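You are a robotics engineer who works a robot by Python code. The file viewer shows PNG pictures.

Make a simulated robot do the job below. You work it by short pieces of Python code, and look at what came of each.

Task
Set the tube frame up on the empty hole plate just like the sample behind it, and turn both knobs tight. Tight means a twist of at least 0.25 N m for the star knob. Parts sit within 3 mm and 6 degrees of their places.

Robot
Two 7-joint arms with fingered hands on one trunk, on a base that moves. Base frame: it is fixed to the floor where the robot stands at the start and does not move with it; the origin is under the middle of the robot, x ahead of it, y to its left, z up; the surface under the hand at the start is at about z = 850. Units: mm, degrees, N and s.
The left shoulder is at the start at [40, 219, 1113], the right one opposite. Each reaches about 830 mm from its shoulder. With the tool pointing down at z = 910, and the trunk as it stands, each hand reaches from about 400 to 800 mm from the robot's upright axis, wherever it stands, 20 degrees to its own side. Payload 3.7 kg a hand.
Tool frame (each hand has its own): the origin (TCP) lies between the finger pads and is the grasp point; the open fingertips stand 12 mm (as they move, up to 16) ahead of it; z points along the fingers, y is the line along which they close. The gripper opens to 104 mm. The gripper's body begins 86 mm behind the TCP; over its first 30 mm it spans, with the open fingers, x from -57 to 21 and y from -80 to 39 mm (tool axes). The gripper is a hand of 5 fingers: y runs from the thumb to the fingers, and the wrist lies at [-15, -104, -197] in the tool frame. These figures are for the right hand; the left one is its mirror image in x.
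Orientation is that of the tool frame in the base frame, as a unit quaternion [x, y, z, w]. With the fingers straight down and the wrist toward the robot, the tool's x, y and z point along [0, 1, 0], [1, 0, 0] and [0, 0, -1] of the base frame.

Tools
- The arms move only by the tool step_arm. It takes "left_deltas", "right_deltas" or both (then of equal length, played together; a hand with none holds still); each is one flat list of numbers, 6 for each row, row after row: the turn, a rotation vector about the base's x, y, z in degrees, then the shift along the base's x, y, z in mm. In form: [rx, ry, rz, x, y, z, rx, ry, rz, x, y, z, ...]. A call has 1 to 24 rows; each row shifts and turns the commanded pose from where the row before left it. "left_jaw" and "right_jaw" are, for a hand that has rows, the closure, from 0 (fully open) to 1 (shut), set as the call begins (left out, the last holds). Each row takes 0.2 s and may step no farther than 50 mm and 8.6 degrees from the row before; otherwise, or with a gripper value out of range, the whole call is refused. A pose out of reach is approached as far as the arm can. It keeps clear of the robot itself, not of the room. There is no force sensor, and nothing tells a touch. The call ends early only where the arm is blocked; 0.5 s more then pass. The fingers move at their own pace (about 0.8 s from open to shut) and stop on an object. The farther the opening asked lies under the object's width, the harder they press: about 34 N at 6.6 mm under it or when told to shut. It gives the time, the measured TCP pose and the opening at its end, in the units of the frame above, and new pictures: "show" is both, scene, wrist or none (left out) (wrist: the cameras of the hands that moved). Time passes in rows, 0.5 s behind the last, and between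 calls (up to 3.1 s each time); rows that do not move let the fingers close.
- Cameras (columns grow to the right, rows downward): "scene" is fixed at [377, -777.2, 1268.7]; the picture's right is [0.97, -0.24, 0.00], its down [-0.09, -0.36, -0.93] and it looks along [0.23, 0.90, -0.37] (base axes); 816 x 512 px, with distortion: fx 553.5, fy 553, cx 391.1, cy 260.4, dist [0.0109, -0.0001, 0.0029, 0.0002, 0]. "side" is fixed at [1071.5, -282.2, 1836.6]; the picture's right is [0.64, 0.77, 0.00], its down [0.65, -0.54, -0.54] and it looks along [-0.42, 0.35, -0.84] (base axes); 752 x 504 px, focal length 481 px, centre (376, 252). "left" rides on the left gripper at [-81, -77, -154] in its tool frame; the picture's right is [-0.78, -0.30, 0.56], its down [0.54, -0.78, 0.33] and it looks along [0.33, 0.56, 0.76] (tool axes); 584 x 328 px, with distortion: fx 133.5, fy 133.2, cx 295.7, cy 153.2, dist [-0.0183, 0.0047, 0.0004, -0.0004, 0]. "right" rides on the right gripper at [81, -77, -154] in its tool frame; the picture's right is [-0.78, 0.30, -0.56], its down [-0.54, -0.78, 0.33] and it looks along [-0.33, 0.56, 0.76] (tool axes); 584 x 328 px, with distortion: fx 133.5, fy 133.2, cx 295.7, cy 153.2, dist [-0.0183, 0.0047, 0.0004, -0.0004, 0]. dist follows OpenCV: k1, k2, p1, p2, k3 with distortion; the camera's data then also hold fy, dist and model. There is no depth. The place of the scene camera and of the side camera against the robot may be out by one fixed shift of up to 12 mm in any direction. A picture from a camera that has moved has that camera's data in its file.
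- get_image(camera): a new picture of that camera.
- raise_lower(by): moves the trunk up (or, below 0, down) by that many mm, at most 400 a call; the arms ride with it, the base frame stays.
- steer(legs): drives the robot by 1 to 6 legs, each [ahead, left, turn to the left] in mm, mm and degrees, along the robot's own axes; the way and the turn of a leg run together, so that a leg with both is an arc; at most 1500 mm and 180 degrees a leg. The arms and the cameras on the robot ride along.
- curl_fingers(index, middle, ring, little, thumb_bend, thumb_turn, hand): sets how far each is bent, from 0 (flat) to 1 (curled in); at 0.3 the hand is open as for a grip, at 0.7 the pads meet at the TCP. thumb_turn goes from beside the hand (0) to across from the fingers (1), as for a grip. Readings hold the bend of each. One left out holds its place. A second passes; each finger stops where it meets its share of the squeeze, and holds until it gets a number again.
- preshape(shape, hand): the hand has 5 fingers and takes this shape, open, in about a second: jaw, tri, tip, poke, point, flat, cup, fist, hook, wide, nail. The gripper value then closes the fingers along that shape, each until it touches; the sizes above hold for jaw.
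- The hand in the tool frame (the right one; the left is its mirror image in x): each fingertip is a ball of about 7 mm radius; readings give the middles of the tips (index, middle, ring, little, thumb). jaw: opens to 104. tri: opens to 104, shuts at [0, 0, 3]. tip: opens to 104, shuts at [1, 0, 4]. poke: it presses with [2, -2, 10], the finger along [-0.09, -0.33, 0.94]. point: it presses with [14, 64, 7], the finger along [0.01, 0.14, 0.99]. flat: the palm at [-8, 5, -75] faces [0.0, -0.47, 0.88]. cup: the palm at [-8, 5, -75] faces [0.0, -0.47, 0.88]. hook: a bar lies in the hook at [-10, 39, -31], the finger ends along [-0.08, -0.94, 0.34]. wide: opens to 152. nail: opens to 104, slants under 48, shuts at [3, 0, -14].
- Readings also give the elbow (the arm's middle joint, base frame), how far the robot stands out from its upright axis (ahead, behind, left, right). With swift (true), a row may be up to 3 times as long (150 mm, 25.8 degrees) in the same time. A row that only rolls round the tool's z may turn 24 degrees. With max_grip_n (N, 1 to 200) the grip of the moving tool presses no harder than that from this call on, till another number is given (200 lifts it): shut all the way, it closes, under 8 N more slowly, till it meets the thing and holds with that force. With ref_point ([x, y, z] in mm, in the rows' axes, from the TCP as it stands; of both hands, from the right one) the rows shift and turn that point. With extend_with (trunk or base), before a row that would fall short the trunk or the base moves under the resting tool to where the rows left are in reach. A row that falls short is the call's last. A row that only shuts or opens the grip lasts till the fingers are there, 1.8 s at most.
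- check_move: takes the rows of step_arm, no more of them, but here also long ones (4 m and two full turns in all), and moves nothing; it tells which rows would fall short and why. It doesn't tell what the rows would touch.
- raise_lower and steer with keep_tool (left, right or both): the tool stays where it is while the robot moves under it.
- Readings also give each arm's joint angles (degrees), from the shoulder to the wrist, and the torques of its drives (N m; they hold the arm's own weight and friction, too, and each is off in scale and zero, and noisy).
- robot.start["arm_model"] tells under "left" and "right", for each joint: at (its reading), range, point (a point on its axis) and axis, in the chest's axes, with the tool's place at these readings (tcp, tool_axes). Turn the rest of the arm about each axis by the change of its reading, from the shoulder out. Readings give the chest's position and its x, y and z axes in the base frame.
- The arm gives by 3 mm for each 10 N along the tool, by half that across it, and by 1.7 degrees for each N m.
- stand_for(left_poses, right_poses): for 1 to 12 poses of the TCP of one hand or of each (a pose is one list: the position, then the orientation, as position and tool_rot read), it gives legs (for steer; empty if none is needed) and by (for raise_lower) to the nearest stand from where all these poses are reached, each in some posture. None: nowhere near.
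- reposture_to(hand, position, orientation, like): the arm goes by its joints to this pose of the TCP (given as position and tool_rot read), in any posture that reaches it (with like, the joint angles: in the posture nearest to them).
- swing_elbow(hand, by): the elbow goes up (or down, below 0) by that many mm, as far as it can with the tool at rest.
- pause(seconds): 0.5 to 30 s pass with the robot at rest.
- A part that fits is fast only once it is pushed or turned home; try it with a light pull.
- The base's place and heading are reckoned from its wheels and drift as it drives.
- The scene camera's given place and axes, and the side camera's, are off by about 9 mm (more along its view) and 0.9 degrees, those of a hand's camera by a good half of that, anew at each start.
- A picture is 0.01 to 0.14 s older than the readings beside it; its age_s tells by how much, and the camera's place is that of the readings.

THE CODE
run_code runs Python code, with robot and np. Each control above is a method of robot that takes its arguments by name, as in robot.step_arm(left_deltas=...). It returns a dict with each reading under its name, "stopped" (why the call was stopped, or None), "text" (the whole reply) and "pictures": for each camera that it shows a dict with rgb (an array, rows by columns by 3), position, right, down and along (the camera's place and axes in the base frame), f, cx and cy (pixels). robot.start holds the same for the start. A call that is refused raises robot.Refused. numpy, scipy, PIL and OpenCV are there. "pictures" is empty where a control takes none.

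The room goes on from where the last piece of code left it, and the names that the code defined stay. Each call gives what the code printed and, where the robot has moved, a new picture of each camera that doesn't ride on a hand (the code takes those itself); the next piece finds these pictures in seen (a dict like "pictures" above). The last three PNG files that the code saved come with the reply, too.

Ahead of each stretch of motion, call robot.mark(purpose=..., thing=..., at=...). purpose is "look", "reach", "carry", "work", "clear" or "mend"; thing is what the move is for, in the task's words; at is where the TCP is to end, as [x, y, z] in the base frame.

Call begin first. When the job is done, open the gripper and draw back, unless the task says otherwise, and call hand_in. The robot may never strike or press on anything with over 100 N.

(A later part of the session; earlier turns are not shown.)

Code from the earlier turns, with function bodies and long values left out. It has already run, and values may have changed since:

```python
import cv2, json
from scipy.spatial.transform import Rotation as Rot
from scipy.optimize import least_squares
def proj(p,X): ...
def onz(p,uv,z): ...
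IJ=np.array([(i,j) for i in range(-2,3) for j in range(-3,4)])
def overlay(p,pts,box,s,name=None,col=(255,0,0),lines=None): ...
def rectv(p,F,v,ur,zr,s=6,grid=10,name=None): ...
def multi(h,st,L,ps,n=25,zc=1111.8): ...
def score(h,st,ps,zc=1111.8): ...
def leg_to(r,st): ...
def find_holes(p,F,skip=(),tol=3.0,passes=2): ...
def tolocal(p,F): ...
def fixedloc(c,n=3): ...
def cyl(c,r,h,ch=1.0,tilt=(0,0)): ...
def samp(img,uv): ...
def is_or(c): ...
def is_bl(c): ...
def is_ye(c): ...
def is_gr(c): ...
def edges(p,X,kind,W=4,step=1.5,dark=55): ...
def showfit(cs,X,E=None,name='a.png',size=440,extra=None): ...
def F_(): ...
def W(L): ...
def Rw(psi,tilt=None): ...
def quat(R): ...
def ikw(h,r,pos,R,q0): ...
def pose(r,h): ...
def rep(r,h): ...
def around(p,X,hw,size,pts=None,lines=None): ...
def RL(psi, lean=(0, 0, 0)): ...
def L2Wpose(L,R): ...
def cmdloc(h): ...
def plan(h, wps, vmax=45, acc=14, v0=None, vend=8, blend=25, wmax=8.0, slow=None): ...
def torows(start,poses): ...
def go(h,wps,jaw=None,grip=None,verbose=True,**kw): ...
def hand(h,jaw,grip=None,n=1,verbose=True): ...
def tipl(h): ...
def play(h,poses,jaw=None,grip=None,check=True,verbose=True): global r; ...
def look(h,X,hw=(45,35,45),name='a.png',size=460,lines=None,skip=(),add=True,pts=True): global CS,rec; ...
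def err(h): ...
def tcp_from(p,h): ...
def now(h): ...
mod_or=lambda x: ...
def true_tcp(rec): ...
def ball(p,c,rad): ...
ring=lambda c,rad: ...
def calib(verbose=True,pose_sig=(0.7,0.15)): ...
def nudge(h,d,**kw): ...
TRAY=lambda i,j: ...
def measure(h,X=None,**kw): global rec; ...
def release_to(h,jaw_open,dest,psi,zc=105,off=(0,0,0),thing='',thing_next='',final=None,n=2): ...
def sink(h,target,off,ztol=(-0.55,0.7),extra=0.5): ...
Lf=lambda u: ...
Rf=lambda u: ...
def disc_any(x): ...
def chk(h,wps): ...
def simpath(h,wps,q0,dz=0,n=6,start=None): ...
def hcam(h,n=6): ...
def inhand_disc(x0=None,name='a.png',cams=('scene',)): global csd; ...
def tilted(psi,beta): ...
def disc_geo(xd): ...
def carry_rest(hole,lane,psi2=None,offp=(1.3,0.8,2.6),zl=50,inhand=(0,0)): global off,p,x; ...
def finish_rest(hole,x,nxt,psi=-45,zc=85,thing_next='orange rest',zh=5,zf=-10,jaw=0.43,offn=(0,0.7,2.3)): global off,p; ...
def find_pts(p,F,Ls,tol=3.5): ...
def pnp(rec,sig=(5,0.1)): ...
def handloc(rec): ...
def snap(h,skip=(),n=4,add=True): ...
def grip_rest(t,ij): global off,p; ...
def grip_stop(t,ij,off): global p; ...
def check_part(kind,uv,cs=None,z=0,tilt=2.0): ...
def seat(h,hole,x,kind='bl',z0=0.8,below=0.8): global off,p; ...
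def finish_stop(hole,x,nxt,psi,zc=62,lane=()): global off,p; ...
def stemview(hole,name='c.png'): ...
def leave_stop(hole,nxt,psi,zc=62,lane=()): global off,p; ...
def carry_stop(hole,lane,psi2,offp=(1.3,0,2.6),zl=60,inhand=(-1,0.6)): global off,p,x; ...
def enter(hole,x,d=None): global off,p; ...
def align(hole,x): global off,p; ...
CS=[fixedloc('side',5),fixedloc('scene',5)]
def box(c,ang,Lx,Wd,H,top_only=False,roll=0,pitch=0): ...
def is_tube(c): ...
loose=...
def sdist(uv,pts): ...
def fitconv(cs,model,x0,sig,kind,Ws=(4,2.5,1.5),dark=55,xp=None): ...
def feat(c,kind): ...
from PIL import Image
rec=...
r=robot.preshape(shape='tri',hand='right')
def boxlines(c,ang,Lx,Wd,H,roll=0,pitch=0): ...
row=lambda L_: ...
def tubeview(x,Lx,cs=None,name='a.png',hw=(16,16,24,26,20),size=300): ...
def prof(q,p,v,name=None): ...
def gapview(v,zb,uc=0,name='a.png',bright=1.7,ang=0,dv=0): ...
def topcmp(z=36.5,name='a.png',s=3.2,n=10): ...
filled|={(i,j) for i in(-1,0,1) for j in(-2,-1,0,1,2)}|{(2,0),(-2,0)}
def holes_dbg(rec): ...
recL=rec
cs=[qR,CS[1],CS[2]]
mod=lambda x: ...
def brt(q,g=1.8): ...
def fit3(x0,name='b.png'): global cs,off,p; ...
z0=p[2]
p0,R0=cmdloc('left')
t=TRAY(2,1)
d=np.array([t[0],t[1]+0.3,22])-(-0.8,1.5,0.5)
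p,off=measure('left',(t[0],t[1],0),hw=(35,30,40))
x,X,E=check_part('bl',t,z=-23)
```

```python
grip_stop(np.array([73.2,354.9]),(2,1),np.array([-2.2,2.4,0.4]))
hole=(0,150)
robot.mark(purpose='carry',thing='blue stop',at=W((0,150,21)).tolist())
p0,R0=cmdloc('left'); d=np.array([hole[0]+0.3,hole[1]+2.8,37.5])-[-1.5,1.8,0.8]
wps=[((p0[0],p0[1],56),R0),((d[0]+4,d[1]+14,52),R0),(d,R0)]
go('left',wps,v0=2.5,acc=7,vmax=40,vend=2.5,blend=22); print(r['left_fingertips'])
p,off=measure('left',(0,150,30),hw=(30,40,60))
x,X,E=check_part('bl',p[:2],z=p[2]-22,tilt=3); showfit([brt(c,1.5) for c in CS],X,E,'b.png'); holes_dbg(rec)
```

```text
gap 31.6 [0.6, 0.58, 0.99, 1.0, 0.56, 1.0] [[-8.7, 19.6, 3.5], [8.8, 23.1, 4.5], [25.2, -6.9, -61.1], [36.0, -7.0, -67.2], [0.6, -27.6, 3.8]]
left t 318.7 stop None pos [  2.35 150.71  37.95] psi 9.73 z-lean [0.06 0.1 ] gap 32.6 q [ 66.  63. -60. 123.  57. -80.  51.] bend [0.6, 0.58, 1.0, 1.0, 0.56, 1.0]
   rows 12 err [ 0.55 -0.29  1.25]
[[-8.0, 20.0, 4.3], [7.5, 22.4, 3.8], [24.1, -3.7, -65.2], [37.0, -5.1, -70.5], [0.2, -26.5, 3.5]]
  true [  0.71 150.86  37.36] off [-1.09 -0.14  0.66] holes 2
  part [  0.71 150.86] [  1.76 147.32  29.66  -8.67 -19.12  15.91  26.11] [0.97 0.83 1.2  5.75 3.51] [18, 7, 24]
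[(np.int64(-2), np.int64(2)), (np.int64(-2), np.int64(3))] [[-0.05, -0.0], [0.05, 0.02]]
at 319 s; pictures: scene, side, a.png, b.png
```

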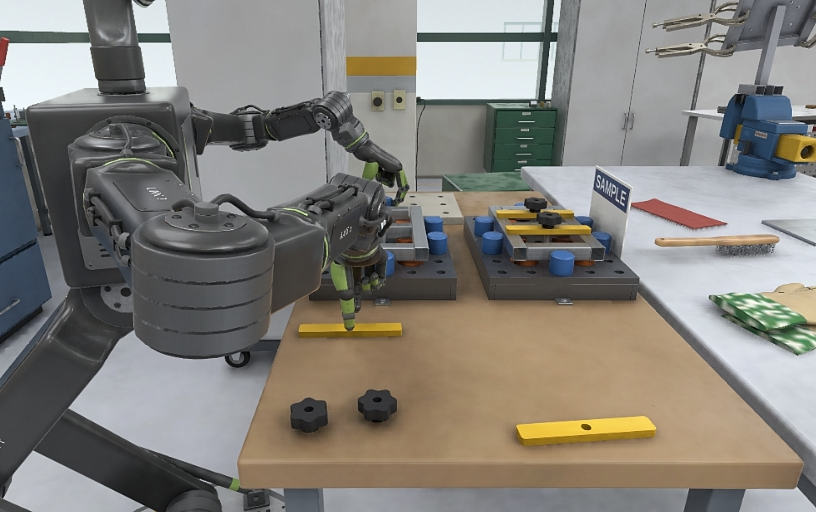

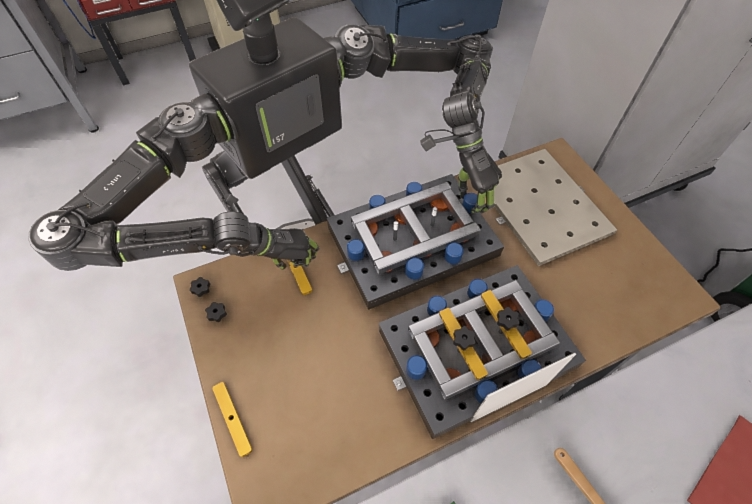

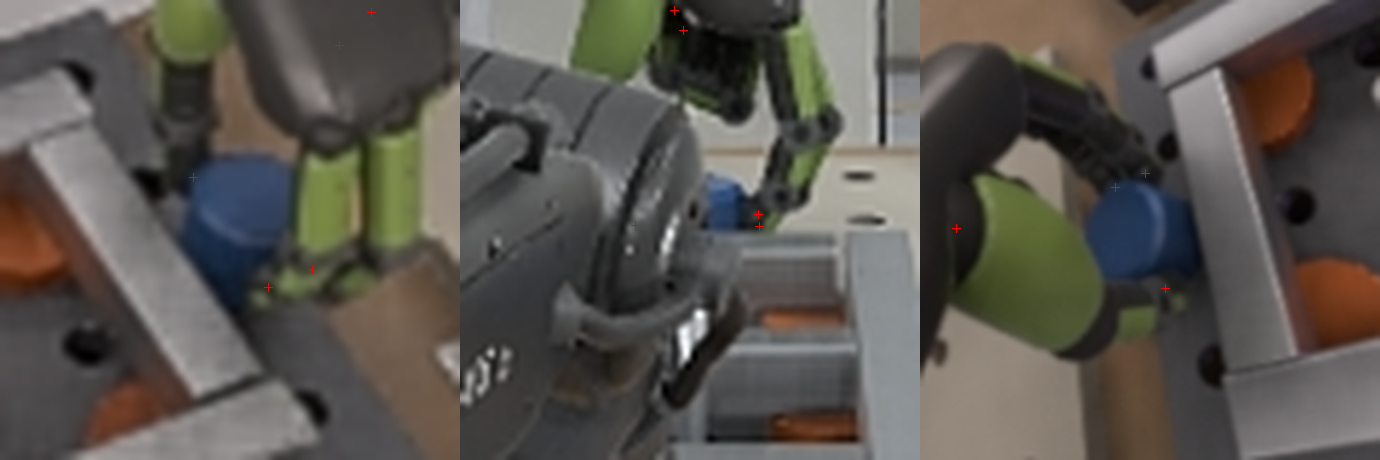

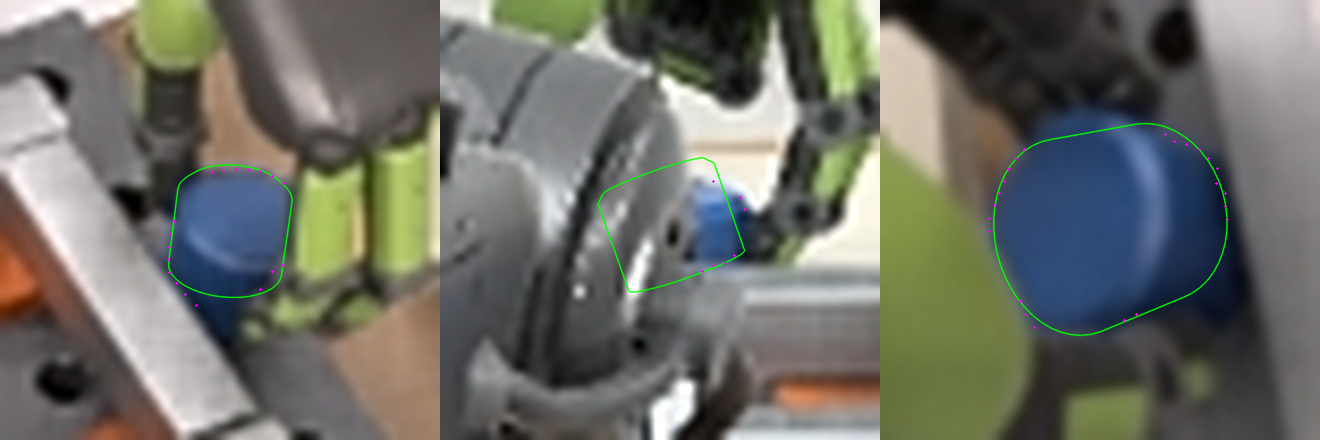

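```python
sk={(i,j) for i in(-1,1) for j in(-2,0,2)}|{(2,1),(2,-1),(-2,1),(-2,-1),(0,3),(0,-3),(0,0),(-1,3),(1,3)}
rec=snap('left',skip=sk,n=10,add=False); qL=handloc(rec); holes_dbg(rec); print(true_tcp(rec)[0])
hs=[ring((i*50,j*50,0),8) for i,j in IJ if j>=0]
q=brt(qL,1.6)
Image.fromarray(overlay(q,[],(200,0,584,328),4,lines=[proj(q,l) for l in hs])).save('a.png')
```

```text
[(np.int64(-2), np.int64(0)), (np.int64(-2), np.int64(2)), (np.int64(-2), np.int64(3))] [[-0.0, -0.05], [-0.04, 0.08], [0.05, -0.0]]
[  0.72 150.97  37.56]
at 319 s; pictures: a.png
```

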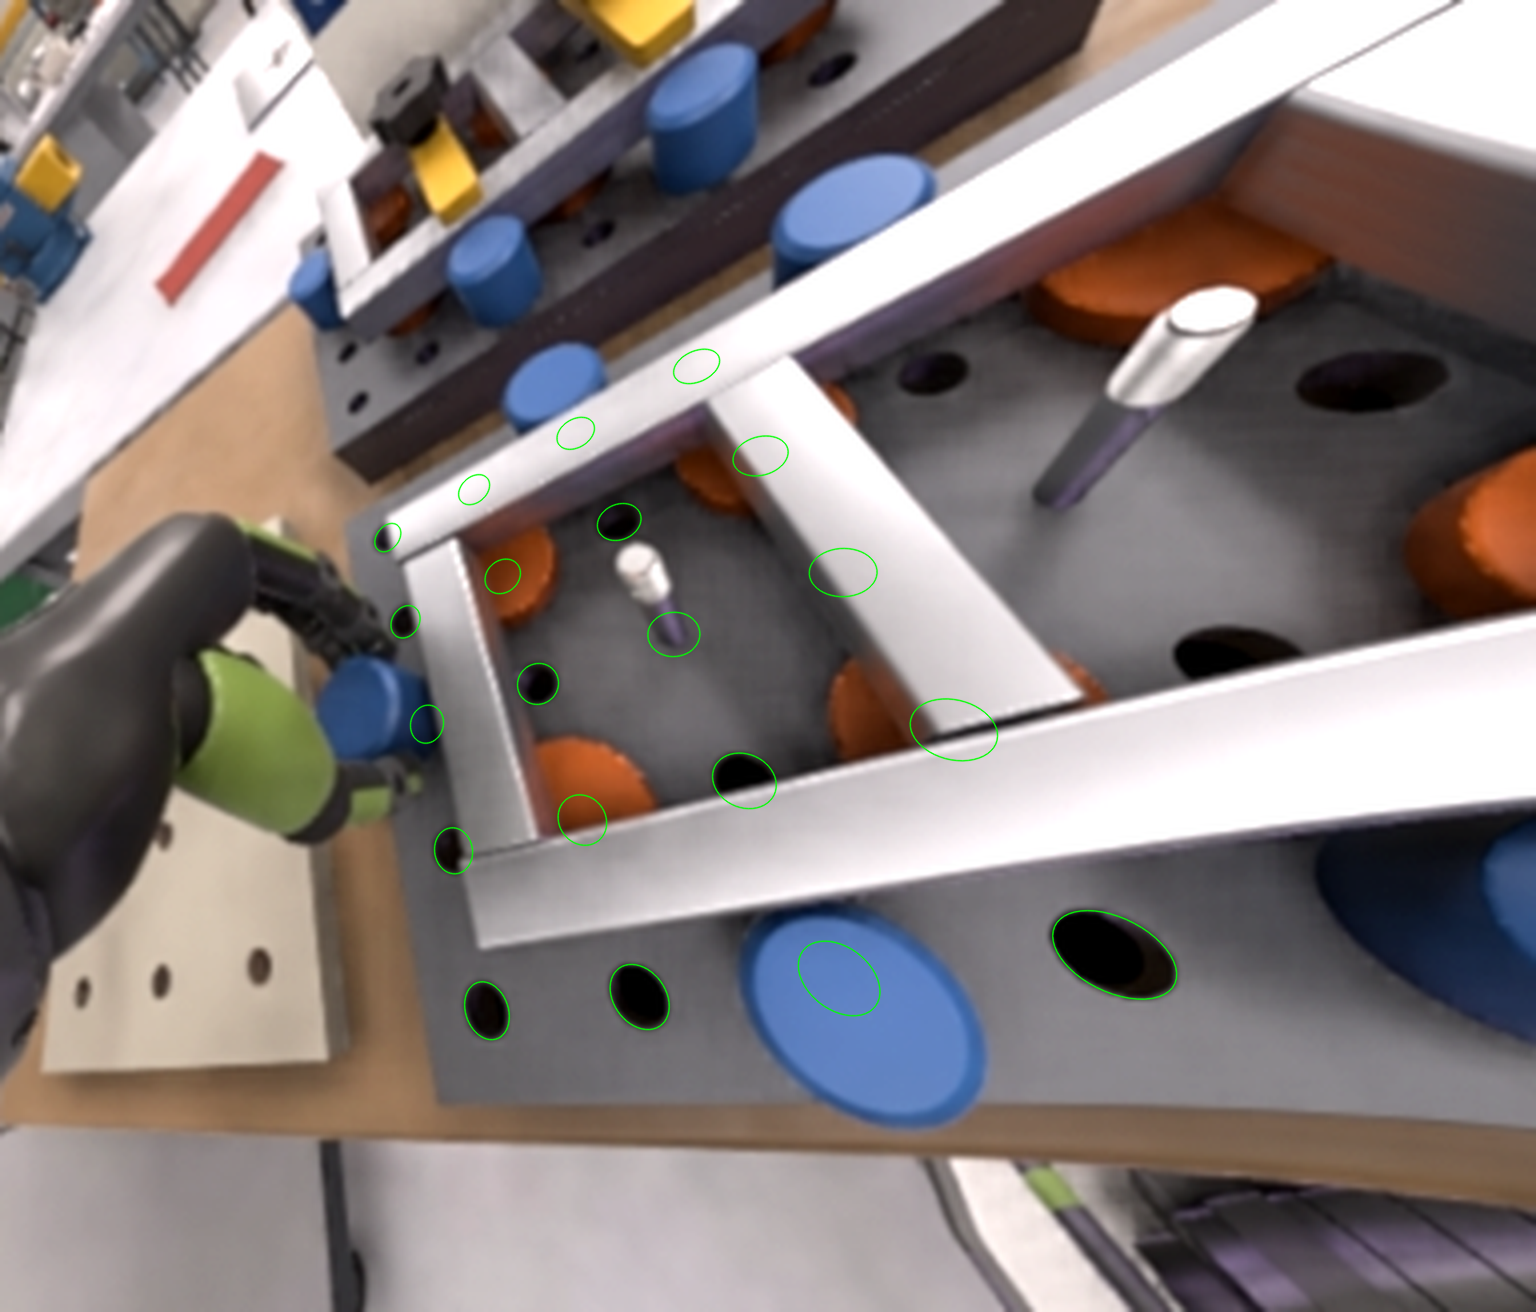

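```python
from matplotlib.path import Path as _P
```

```text
Traceback (most recent call last):
  File "code134", line 1, in <module>
    from matplotlib.path import Path as _P
ModuleNotFoundError: No module named 'matplotlib'
at 319 s; pictures: none, as the robot has not moved
```

```python
def fitmask(cs,model,x0,sig,kind,occ,Ws=(2.5,1.5,1.5),dark=30,m=2.5):
    x=np.array(x0,float); xp=x.copy()
    for Wd in Ws:
        E=[]
        for q in cs:
            e=edges(q,model(x),kind,Wd,dark=dark)
            for O in occ:
                if len(e): e=e[sdist(proj(q,O),e[:,:2])>m]
            E.append(e)
        def res(x):
            rr=[(x-xp)/np.array(sig)]
            for q,e in zip(cs,E):
                if len(e): rr.append(sdist(proj(q,model(x)),e[:,:2])/0.4)
            return np.concatenate(rr)
        s=least_squares(res,x,loss='cauchy',f_scale=1.0); x=s.x
    return x,np.sqrt(np.diag(np.linalg.inv(s.jac.T@s.jac))),E
occ=[box((0,116,37),0,108,25,25)]
cs=[fixedloc('side',10),qL]
x,sd,E=fitmask(cs,mod,[-0.4,150.1,15.8,0,0,18.8,32.7],[3,3,1.0,1.0,1.0,0.15,0.2],'bl',occ); print(x,sd[:5],[len(e) for e in E])
showfit([brt(c,2.0) for c in cs],mod(x),E,'b.png',size=640,extra=[ring((x[0],x[1],x[2]+31.7),18.0)])
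```

```text
[ -0.85 151.61  16.25  -0.01  -0.53  18.71  32.72] [0.52 0.55 0.6  0.96 1.27] [15, 23]
at 319 s; pictures: b.png
```

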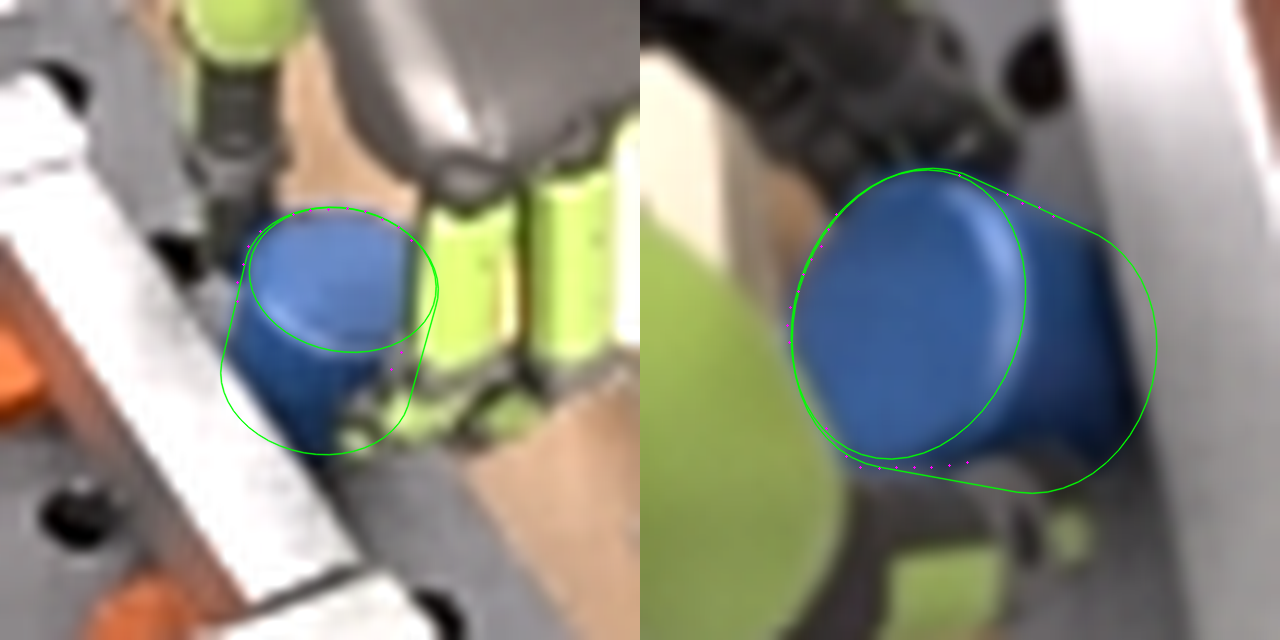

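```python
qA=handloc(recL); qB=qL
cA=proj(qA,(1.66,-152.2,17.3+32.7))[0]; print(cA,proj(qB,(x[0],x[1],x[2]+32.7))[0])
bx=(int(cA[0])-22,int(cA[1])-22,int(cA[0])+30,int(cA[1])+24)
crop=lambda q:cv2.resize(brt(q,2.0)['rgb'][bx[1]:bx[3],bx[0]:bx[2]],None,fx=12,fy=12,interpolation=cv2.INTER_CUBIC)
A_,B_=crop(qA),crop(qB)
Image.fromarray(np.hstack([A_,B_])).save('a.png')
# register the top disc and its bright rim
def ft(q): c=q['rgb'].astype(np.float32); return cv2.GaussianBlur(c[...,2]-0.5*c[...,0]-0.3*c[...,1],(0,0),0.6)
fa,fb=ft(qA),ft(qB)
ys,xs=np.mgrid[-17:18,-17:18]; rr=np.hypot(xs/11.5,ys/13.0); m=(rr<1.28)
pa=np.c_[xs[m]+cA[0],ys[m]+cA[1]].astype(np.float32)
sm=lambda f,P:cv2.remap(f,P[:,0][None],P[:,1][None],cv2.INTER_CUBIC)[0]
from scipy.ndimage import map_coordinates
sm=lambda f,P:map_coordinates(f,[P[:,1],P[:,0]],order=3)
s=least_squares(lambda v:(sm(fb,pa+v[:2])*v[2]+v[3]-sm(fa,pa))/3,[0,0,1,0],loss='soft_l1',diff_step=None); print('shift px',s.x)
c2=cA+s.x[:2]
for zt in(48.4,49.0): print(onz(qB,c2[None],zt))
print(true_tcp(recL)[0],true_tcp(rec)[0])
```

```text
[288.49 174.25] [288.08 175.5 ]
shift px [-0.24  1.57  1.13  5.63]
[[ -1.16 151.78  48.4 ]]
[[ -1.42 151.37  49.  ]]
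[   1.42 -152.11   39.04] [  0.72 150.97  37.56]
at 319 s; pictures: a.png
```

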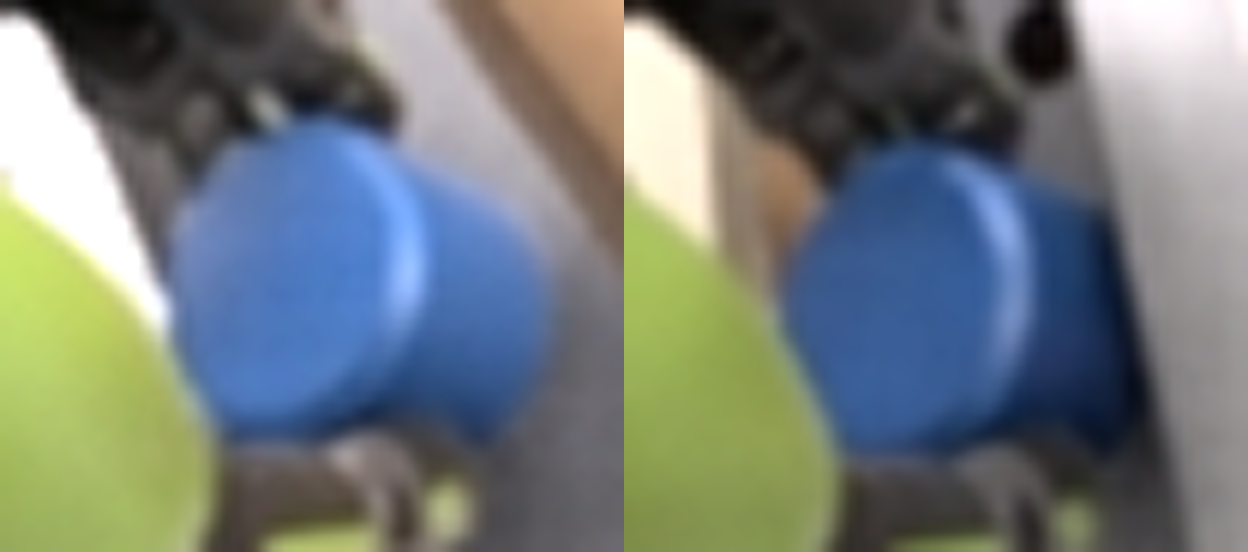

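```python
def fit2(x0,name='b.png'):
    global p,off,cs,rec
    rec=snap('left',skip=sk,n=8,add=False); p=true_tcp(rec)[0]; off=p-cmdloc('left')[0]; print('true',p,'off',off,len(rec['o']))
    cs=[fixedloc('side',8),handloc(rec)]
    x,sd,E=fitmask(cs,mod,[*x0,0,0,18.8,32.7],[3,3,1.0,1.0,1.0,0.15,0.2],'bl',occ); print(x,sd[:5],[len(e) for e in E])
    showfit([brt(c,2.0) for c in cs],mod(x),E,name,size=500); return x
nudge('left',(1.0,-1.7,-2.4),vend=2,acc=2)
x=fit2((0,150,13.8))
```

```text
left t 319.6 stop None pos [  3.82 149.02  33.55] psi 9.73 z-lean [0.06 0.1 ] gap 31.6 q [ 67.  63. -61. 123.  56. -79.  51.] bend [0.6, 0.58, 1.0, 1.0, 0.56, 1.0]
   rows 2 err [ 1.02 -0.28 -0.75]
true [  2.09 149.7   35.16] off [-0.71  0.4   0.86] 3
[  0.63 150.53  13.77  -0.18  -0.36  18.73  32.7 ] [0.46 0.54 0.51 1.   1.08] [15, 23]
at 320 s; pictures: scene, side, b.png
```

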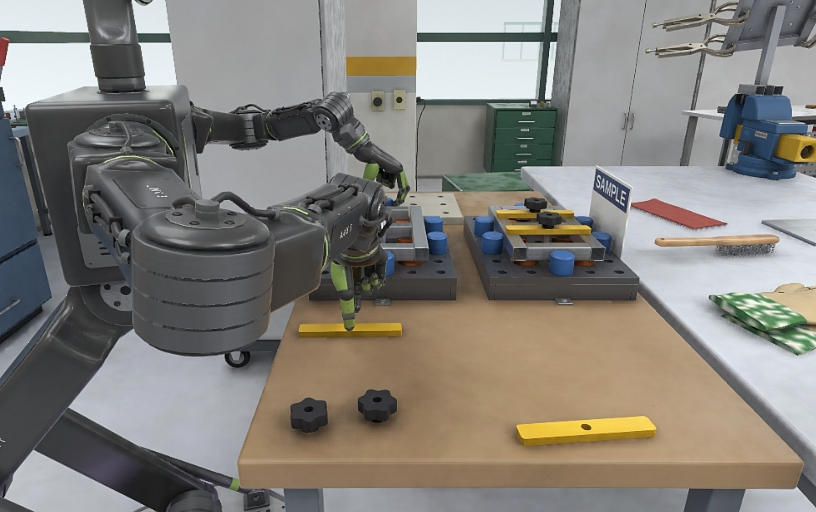

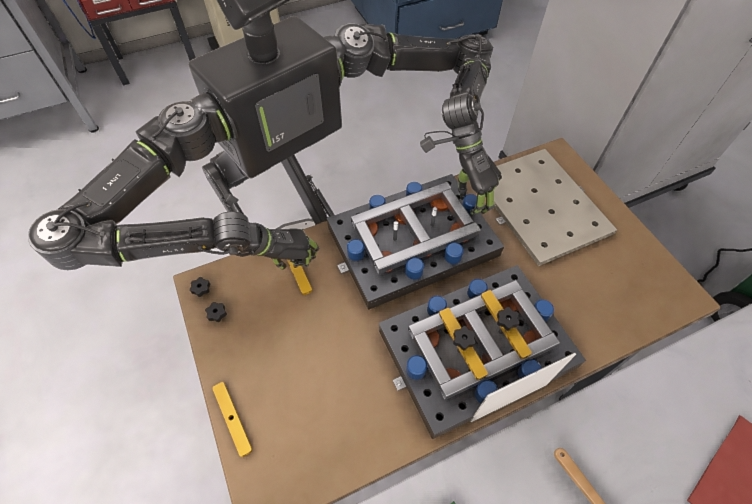

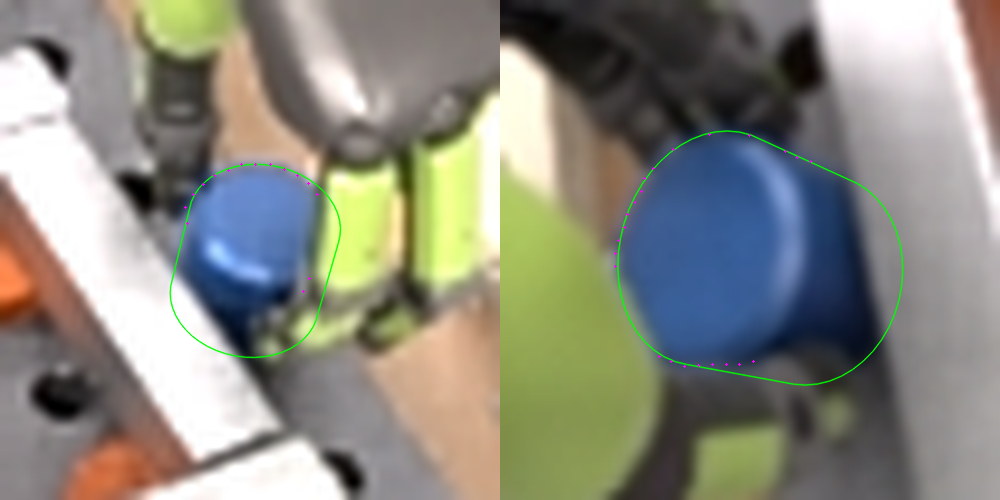

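```python
z0=p[2]; p0,R0=cmdloc('left'); d=np.array([-0.5,-0.5,0])
go('left',[(p0+d+[0,0,-0.5],R0),(p0+d+[0,0,-5.2],R0)],v0=1.5,vend=2,acc=1.5,blend=0.4); print(r['left_fingertips'])
x=fit2((0,150,9)); print('sank',z0-p[2])
```

```text
left t 320.5 stop None pos [  2.93 147.65  29.45] psi 9.73 z-lean [0.06 0.1 ] gap 32.2 q [ 66.  63. -61. 123.  56. -78.  52.] bend [0.6, 0.59, 1.0, 1.0, 0.56, 1.0]
   rows 3 err [ 0.63 -1.15  0.35]
[[-8.5, 20.0, 4.6], [10.0, 21.8, 4.1], [24.1, -3.7, -65.2], [37.0, -5.1, -70.5], [0.2, -26.5, 3.5]]
true [  2.02 148.87  29.52] off [-0.28  0.07  0.42] 3
[ -0.12 149.38   9.05  -0.07   0.1   18.61  32.7 ] [0.45 0.61 0.65 0.98 0.97] [11, 21]
sank 5.634408906351553
at 321 s; pictures: scene, side, b.png
```

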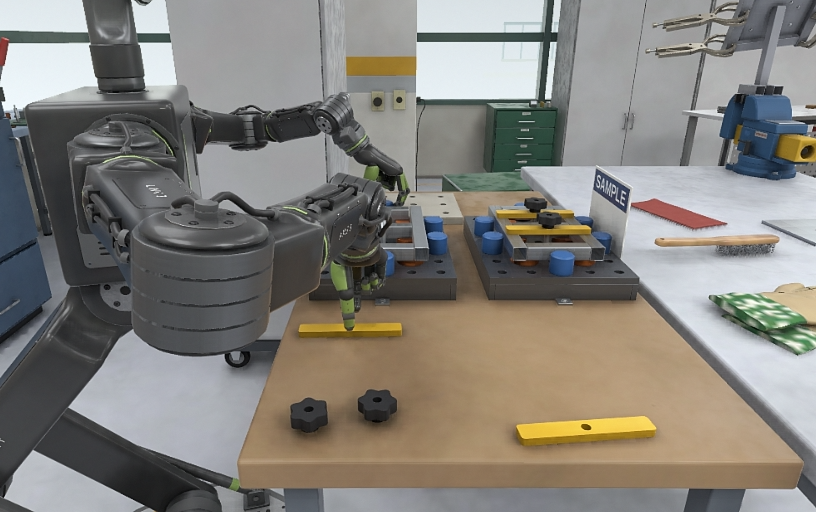

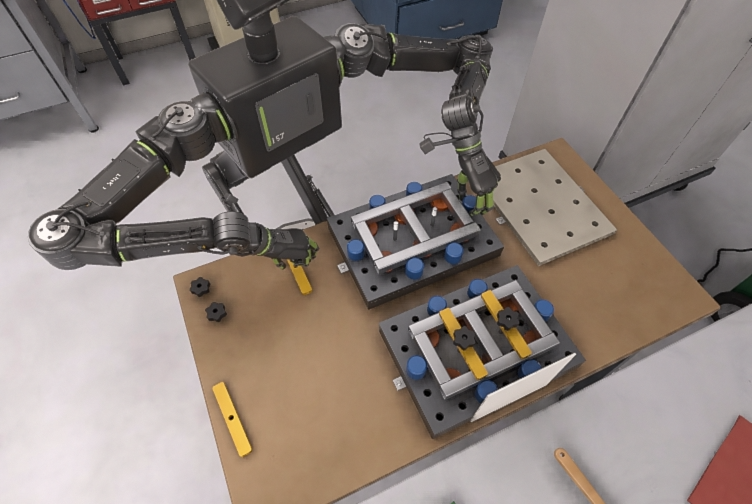

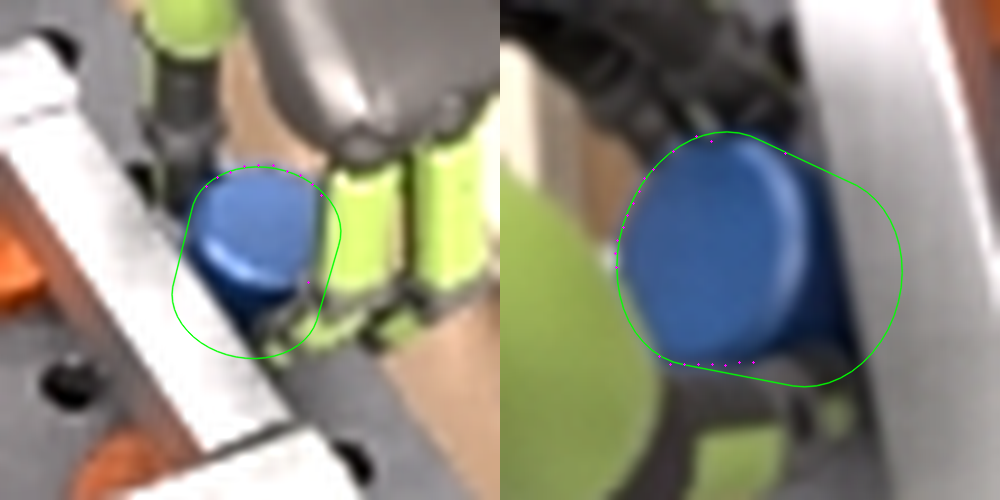

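```python
z0=p[2]
nudge('left',(0.1,0.6,-8.0),vend=3,acc=3)
x=fit2((0,150,0.7)); print('sank',z0-p[2])
assert z0-p[2]>6.8
filled.add((0,3))
p0,R0=cmdloc('left'); robot.mark(purpose='clear',thing='blue stop',at=W((-10,345,100)).tolist())
hand('left',0.48)
go('left',[((p0[0],p0[1]+1,72),R0),((-10,345,100),RL(-5))],v0=7,vend=8,blend=25,acc=12)
cs=[fixedloc('side',8),fixedloc('scene',8),hcam('left')]
for h_ in[(0,150),(0,-150)]:
    x,sd,E=fitmask(cs[:1]+([cs[2]] if h_[1]>0 else []),mod,[*h_,0,0,0,18.8,32.7],[3,3,3,1.0,1.0,0.15,0.2],'bl',occ if h_[1]>0 else [],dark=40); print(x,sd[:3],[len(e) for e in E])
topcmp(32.5)
```

```text
left t 321.3 stop None pos [  2.51 148.48  22.35] psi 9.73 z-lean [0.06 0.1 ] gap 32.2 q [ 65.  63. -61. 123.  55. -77.  52.] bend [0.6, 0.59, 1.0, 1.0, 0.56, 1.0]
   rows 2 err [ 0.11 -0.92  1.25]
true [  1.83 149.44  22.24] off [-0.57  0.04  1.14] 2
[  0.09 149.52   1.28  -0.02  -0.18  18.77  32.72] [0.47 0.66 0.6  0.98 0.99] [11, 22]
sank 7.286757494102176
left t 322.8 stop None pos [  3.43 149.74  20.65] psi 9.73 z-lean [-0.03  0.16] gap 54.0 q [ 65.  63. -62. 123.  55. -77.  52.] bend [0.49, 0.49, 0.95, 0.97, 0.49, 1.0]
   rows 1 err [ 1.03  0.34 -0.45]
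left t 324.9 stop None pos [ -9.72 344.77 101.25] psi -5.19 z-lean [-0.15 -0.17] gap 53.9 q [ 69.  74. -50.  89.  89. -73.  -8.] bend [0.49, 0.49, 0.95, 0.96, 0.49, 1.0]
   rows 8 err [ 0.28 -0.23  1.25]
[  1.85 149.84   1.34   0.43   0.01  19.6   32.7 ] [0.31 0.45 0.44] [23, 37]
[   0.14 -150.42    0.61    0.03   -0.32   19.03   32.73] [1.63 0.7  2.63] [37]
at 325 s; pictures: scene, side, b.png, a.png
```

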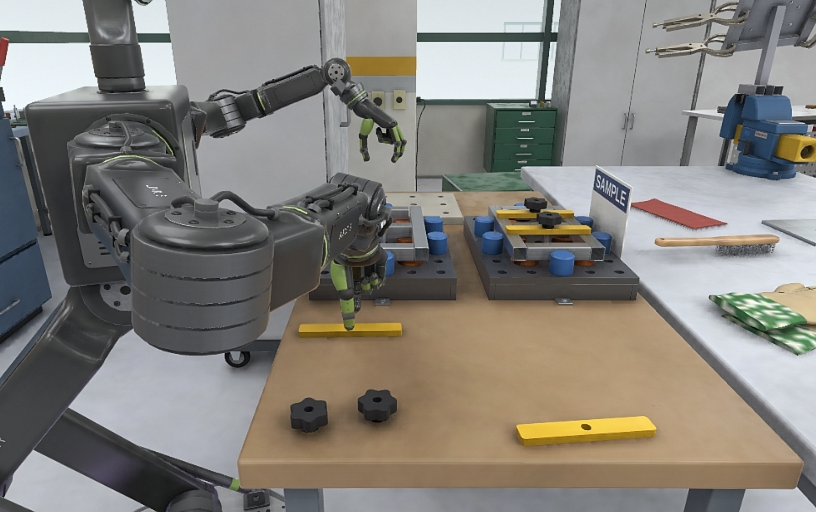

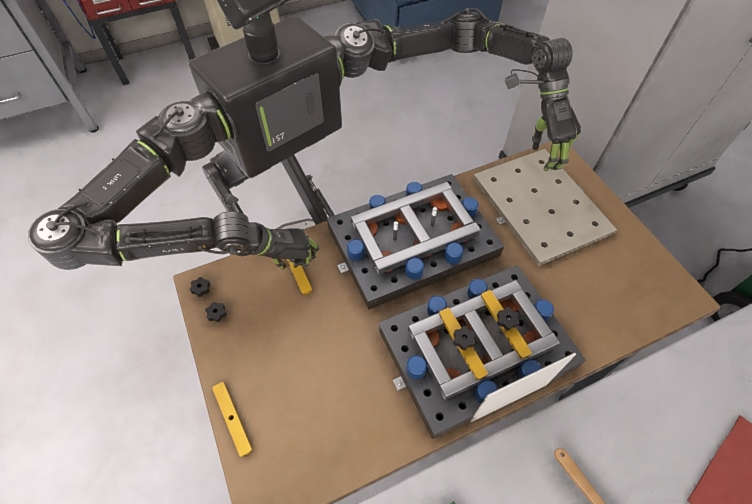

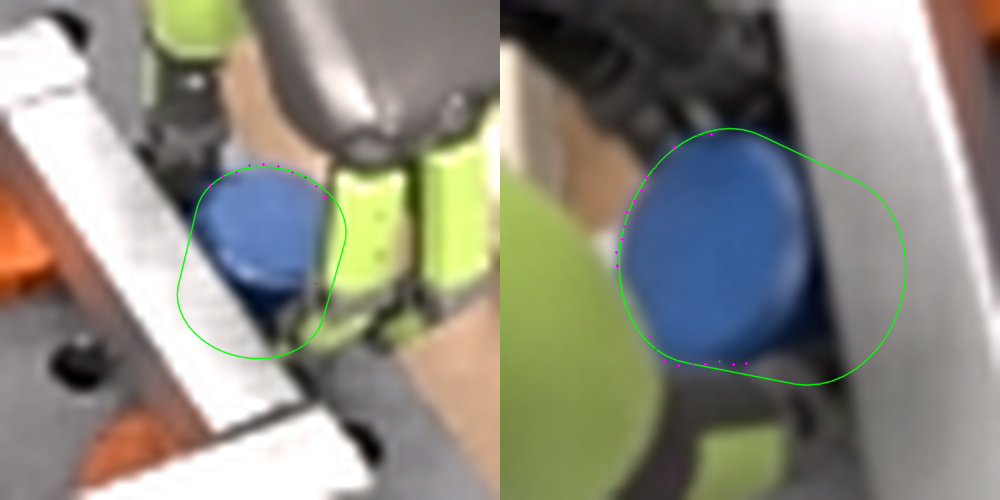

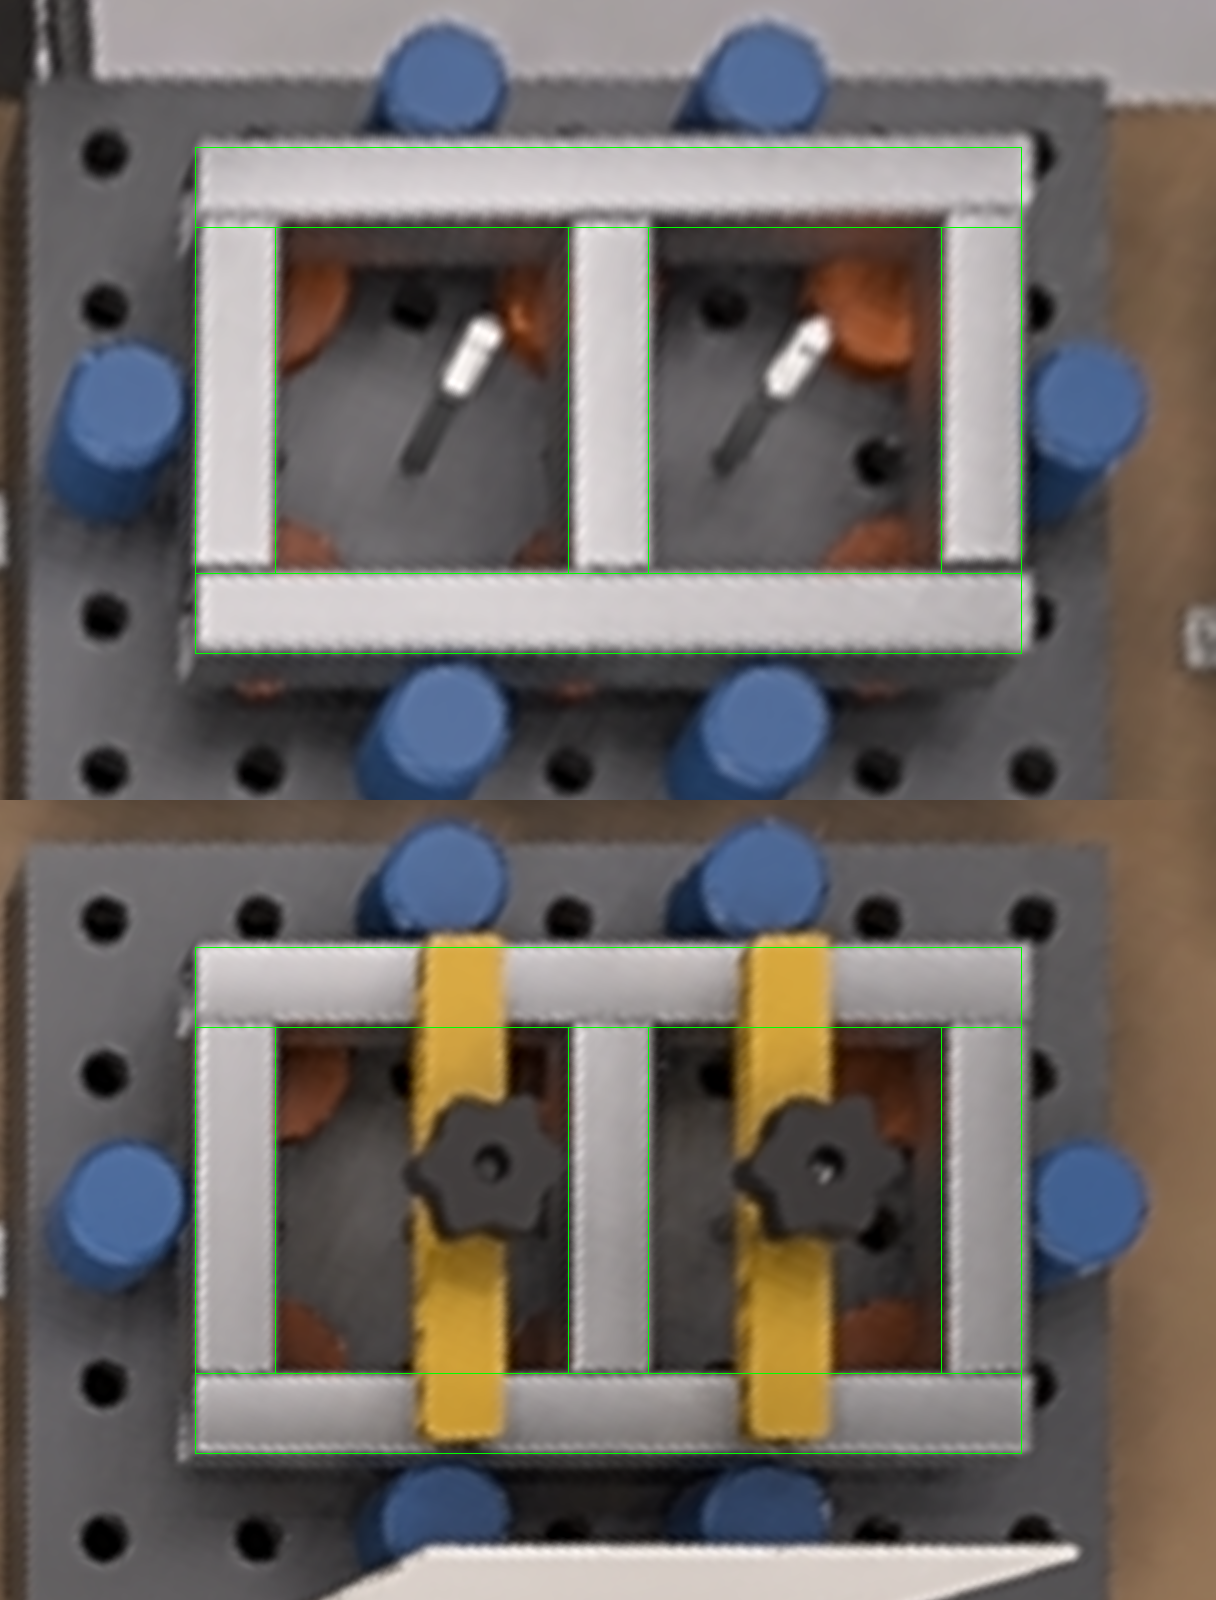

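```python
filled-={(0,2),(0,-2),(2,0),(-2,0)}
p,off=measure('right',(-47,-286,-30),hw=(50,70,80),name=None); holes_dbg(rec)
hc=CS[2]
def rbox(c,ang,Lx,Wd,H,rc=3.0,roll=0,pitch=0):
    a=np.radians([0,22.5,45,67.5,90]); P=[]
    for sx in(-1,1):
        for sy in(-1,1):
            for t_ in a: P.append((sx*(Lx/2-rc+rc*np.cos(t_)),sy*(Wd/2-rc+rc*np.sin(t_))))
    P=np.array(P); X=np.vstack([np.c_[P,np.zeros(len(P))],np.c_[P,np.full(len(P),-H)]])
    return Rot.from_euler('xyz',[roll,pitch,ang],degrees=True).apply(X)+np.array(c)
smod=lambda x:rbox(x[:3],x[3],x[4],x[5],x[6])
t=loose['s1']
x,sd,E=fitconv(CS,smod,[t[0],t[1],-30.8,t[2],153,24,10],[3,3,2,2,1,1,1],'ye',dark=40); print(x,sd,[len(e) for e in E])
showfit(CS,smod(x),E,'a.png',size=520,extra=[ring((x[0],x[1],x[2]),5.5)])
Image.fromarray(np.hstack([around(hc,x[:3],14,500),around(hc,x[:3],14,500,None,[ring(x[:3],5.5),ring(x[:3]-[0,0,10],5.5)])])).save('b.png')
```

```text
  true [ -46.68 -286.48   -8.74] off [-3.22  0.7   0.46] holes 2
[(np.int64(-2), np.int64(-3)), (np.int64(-2), np.int64(-2))] [[-0.03, -0.1], [0.01, 0.1]]
[ -46.61 -286.72  -31.48    1.38  153.13   23.32    9.43] [0.2  0.17 0.17 0.13 0.37 0.34 0.26] [47, 147, 65]
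at 325 s; pictures: a.png, b.png
```

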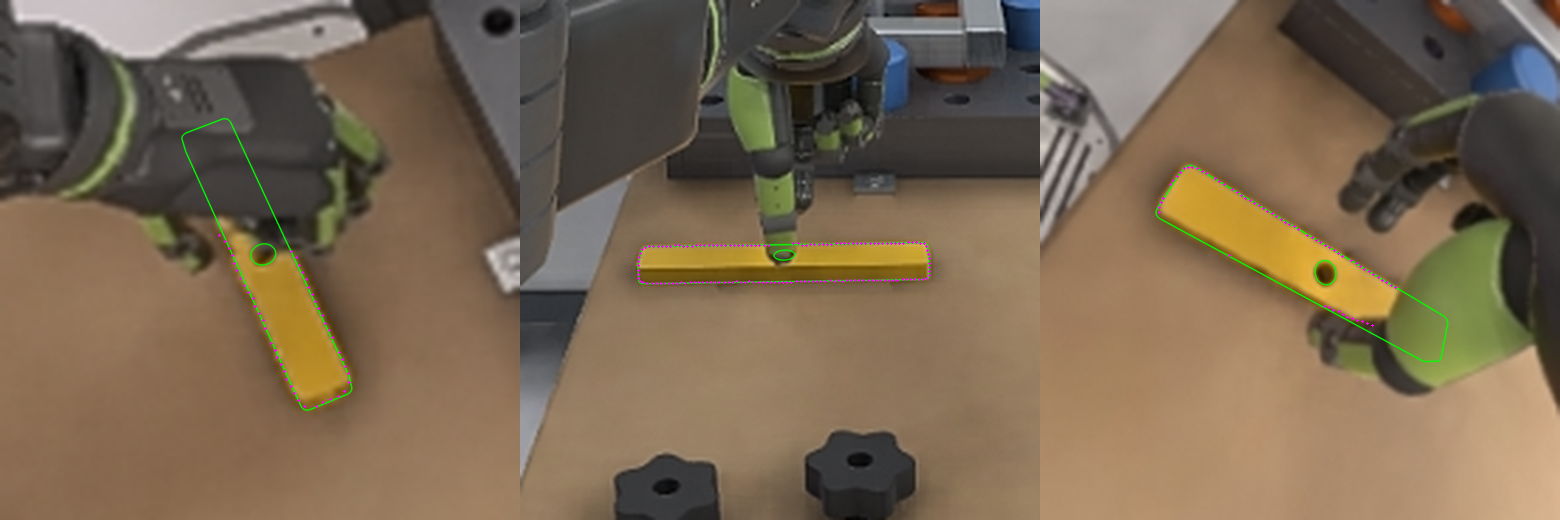

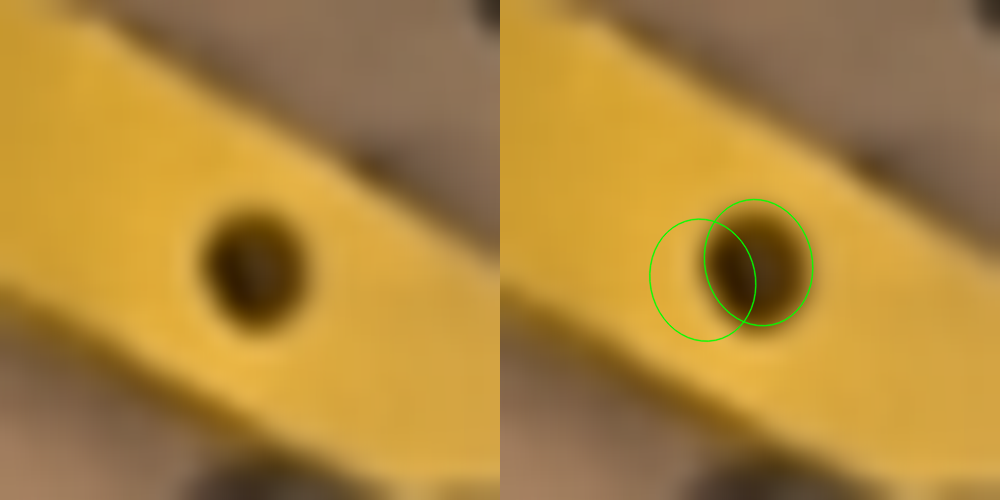

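```python
R1=tilted(91.4,-1.3)
tgt=np.array([-46.6,-286.7,-29.6]); d=tgt-[-3.4,0.9,0.7]
go('right',[(d,R1)],jaw=0.66,v0=5,acc=3,vend=1.5,vmax=7); print(r['right_fingertips'])
p,off=measure('right',(-47,-286,-33),hw=(25,22,30),name='a.png'); print(tipl('right')[[0,1,4]])
def tipview(v,u,name='b.png',zr=(-50,-15)):
    q=brt(fixedloc('scene',12),1.8); return rectv(q,np.zeros(4),v,(u-30,u+30),zr,s=16,grid=5,name=name)
im=tipview(p[1]-25,p[0])
```

```text
right t 325.9 stop None pos [ -45.59 -285.69  -29.75] psi 91.14 z-lean [-0.14  1.02] gap 35.9 q [ 82.  75. -95. 135.  92. -46. -21.] bend [0.56, 0.56, 0.95, 0.96, 0.56, 1.0]
   rows 4 err [-2.39  1.91  0.55]
[[8.4, 24.5, 4.2], [-8.7, 25.6, 4.7], [-25.2, -6.6, -54.8], [-36.3, -8.1, -61.3], [0.2, -25.4, 2.8]]
  true [ -46.38 -287.19  -28.91] off [-3.18  0.41  1.39] holes 2
[[ -54.48 -261.29  -33.49]
 [ -37.41 -259.84  -34.  ]
 [ -45.29 -311.04  -33.  ]]
at 326 s; pictures: scene, side, a.png, b.png
```

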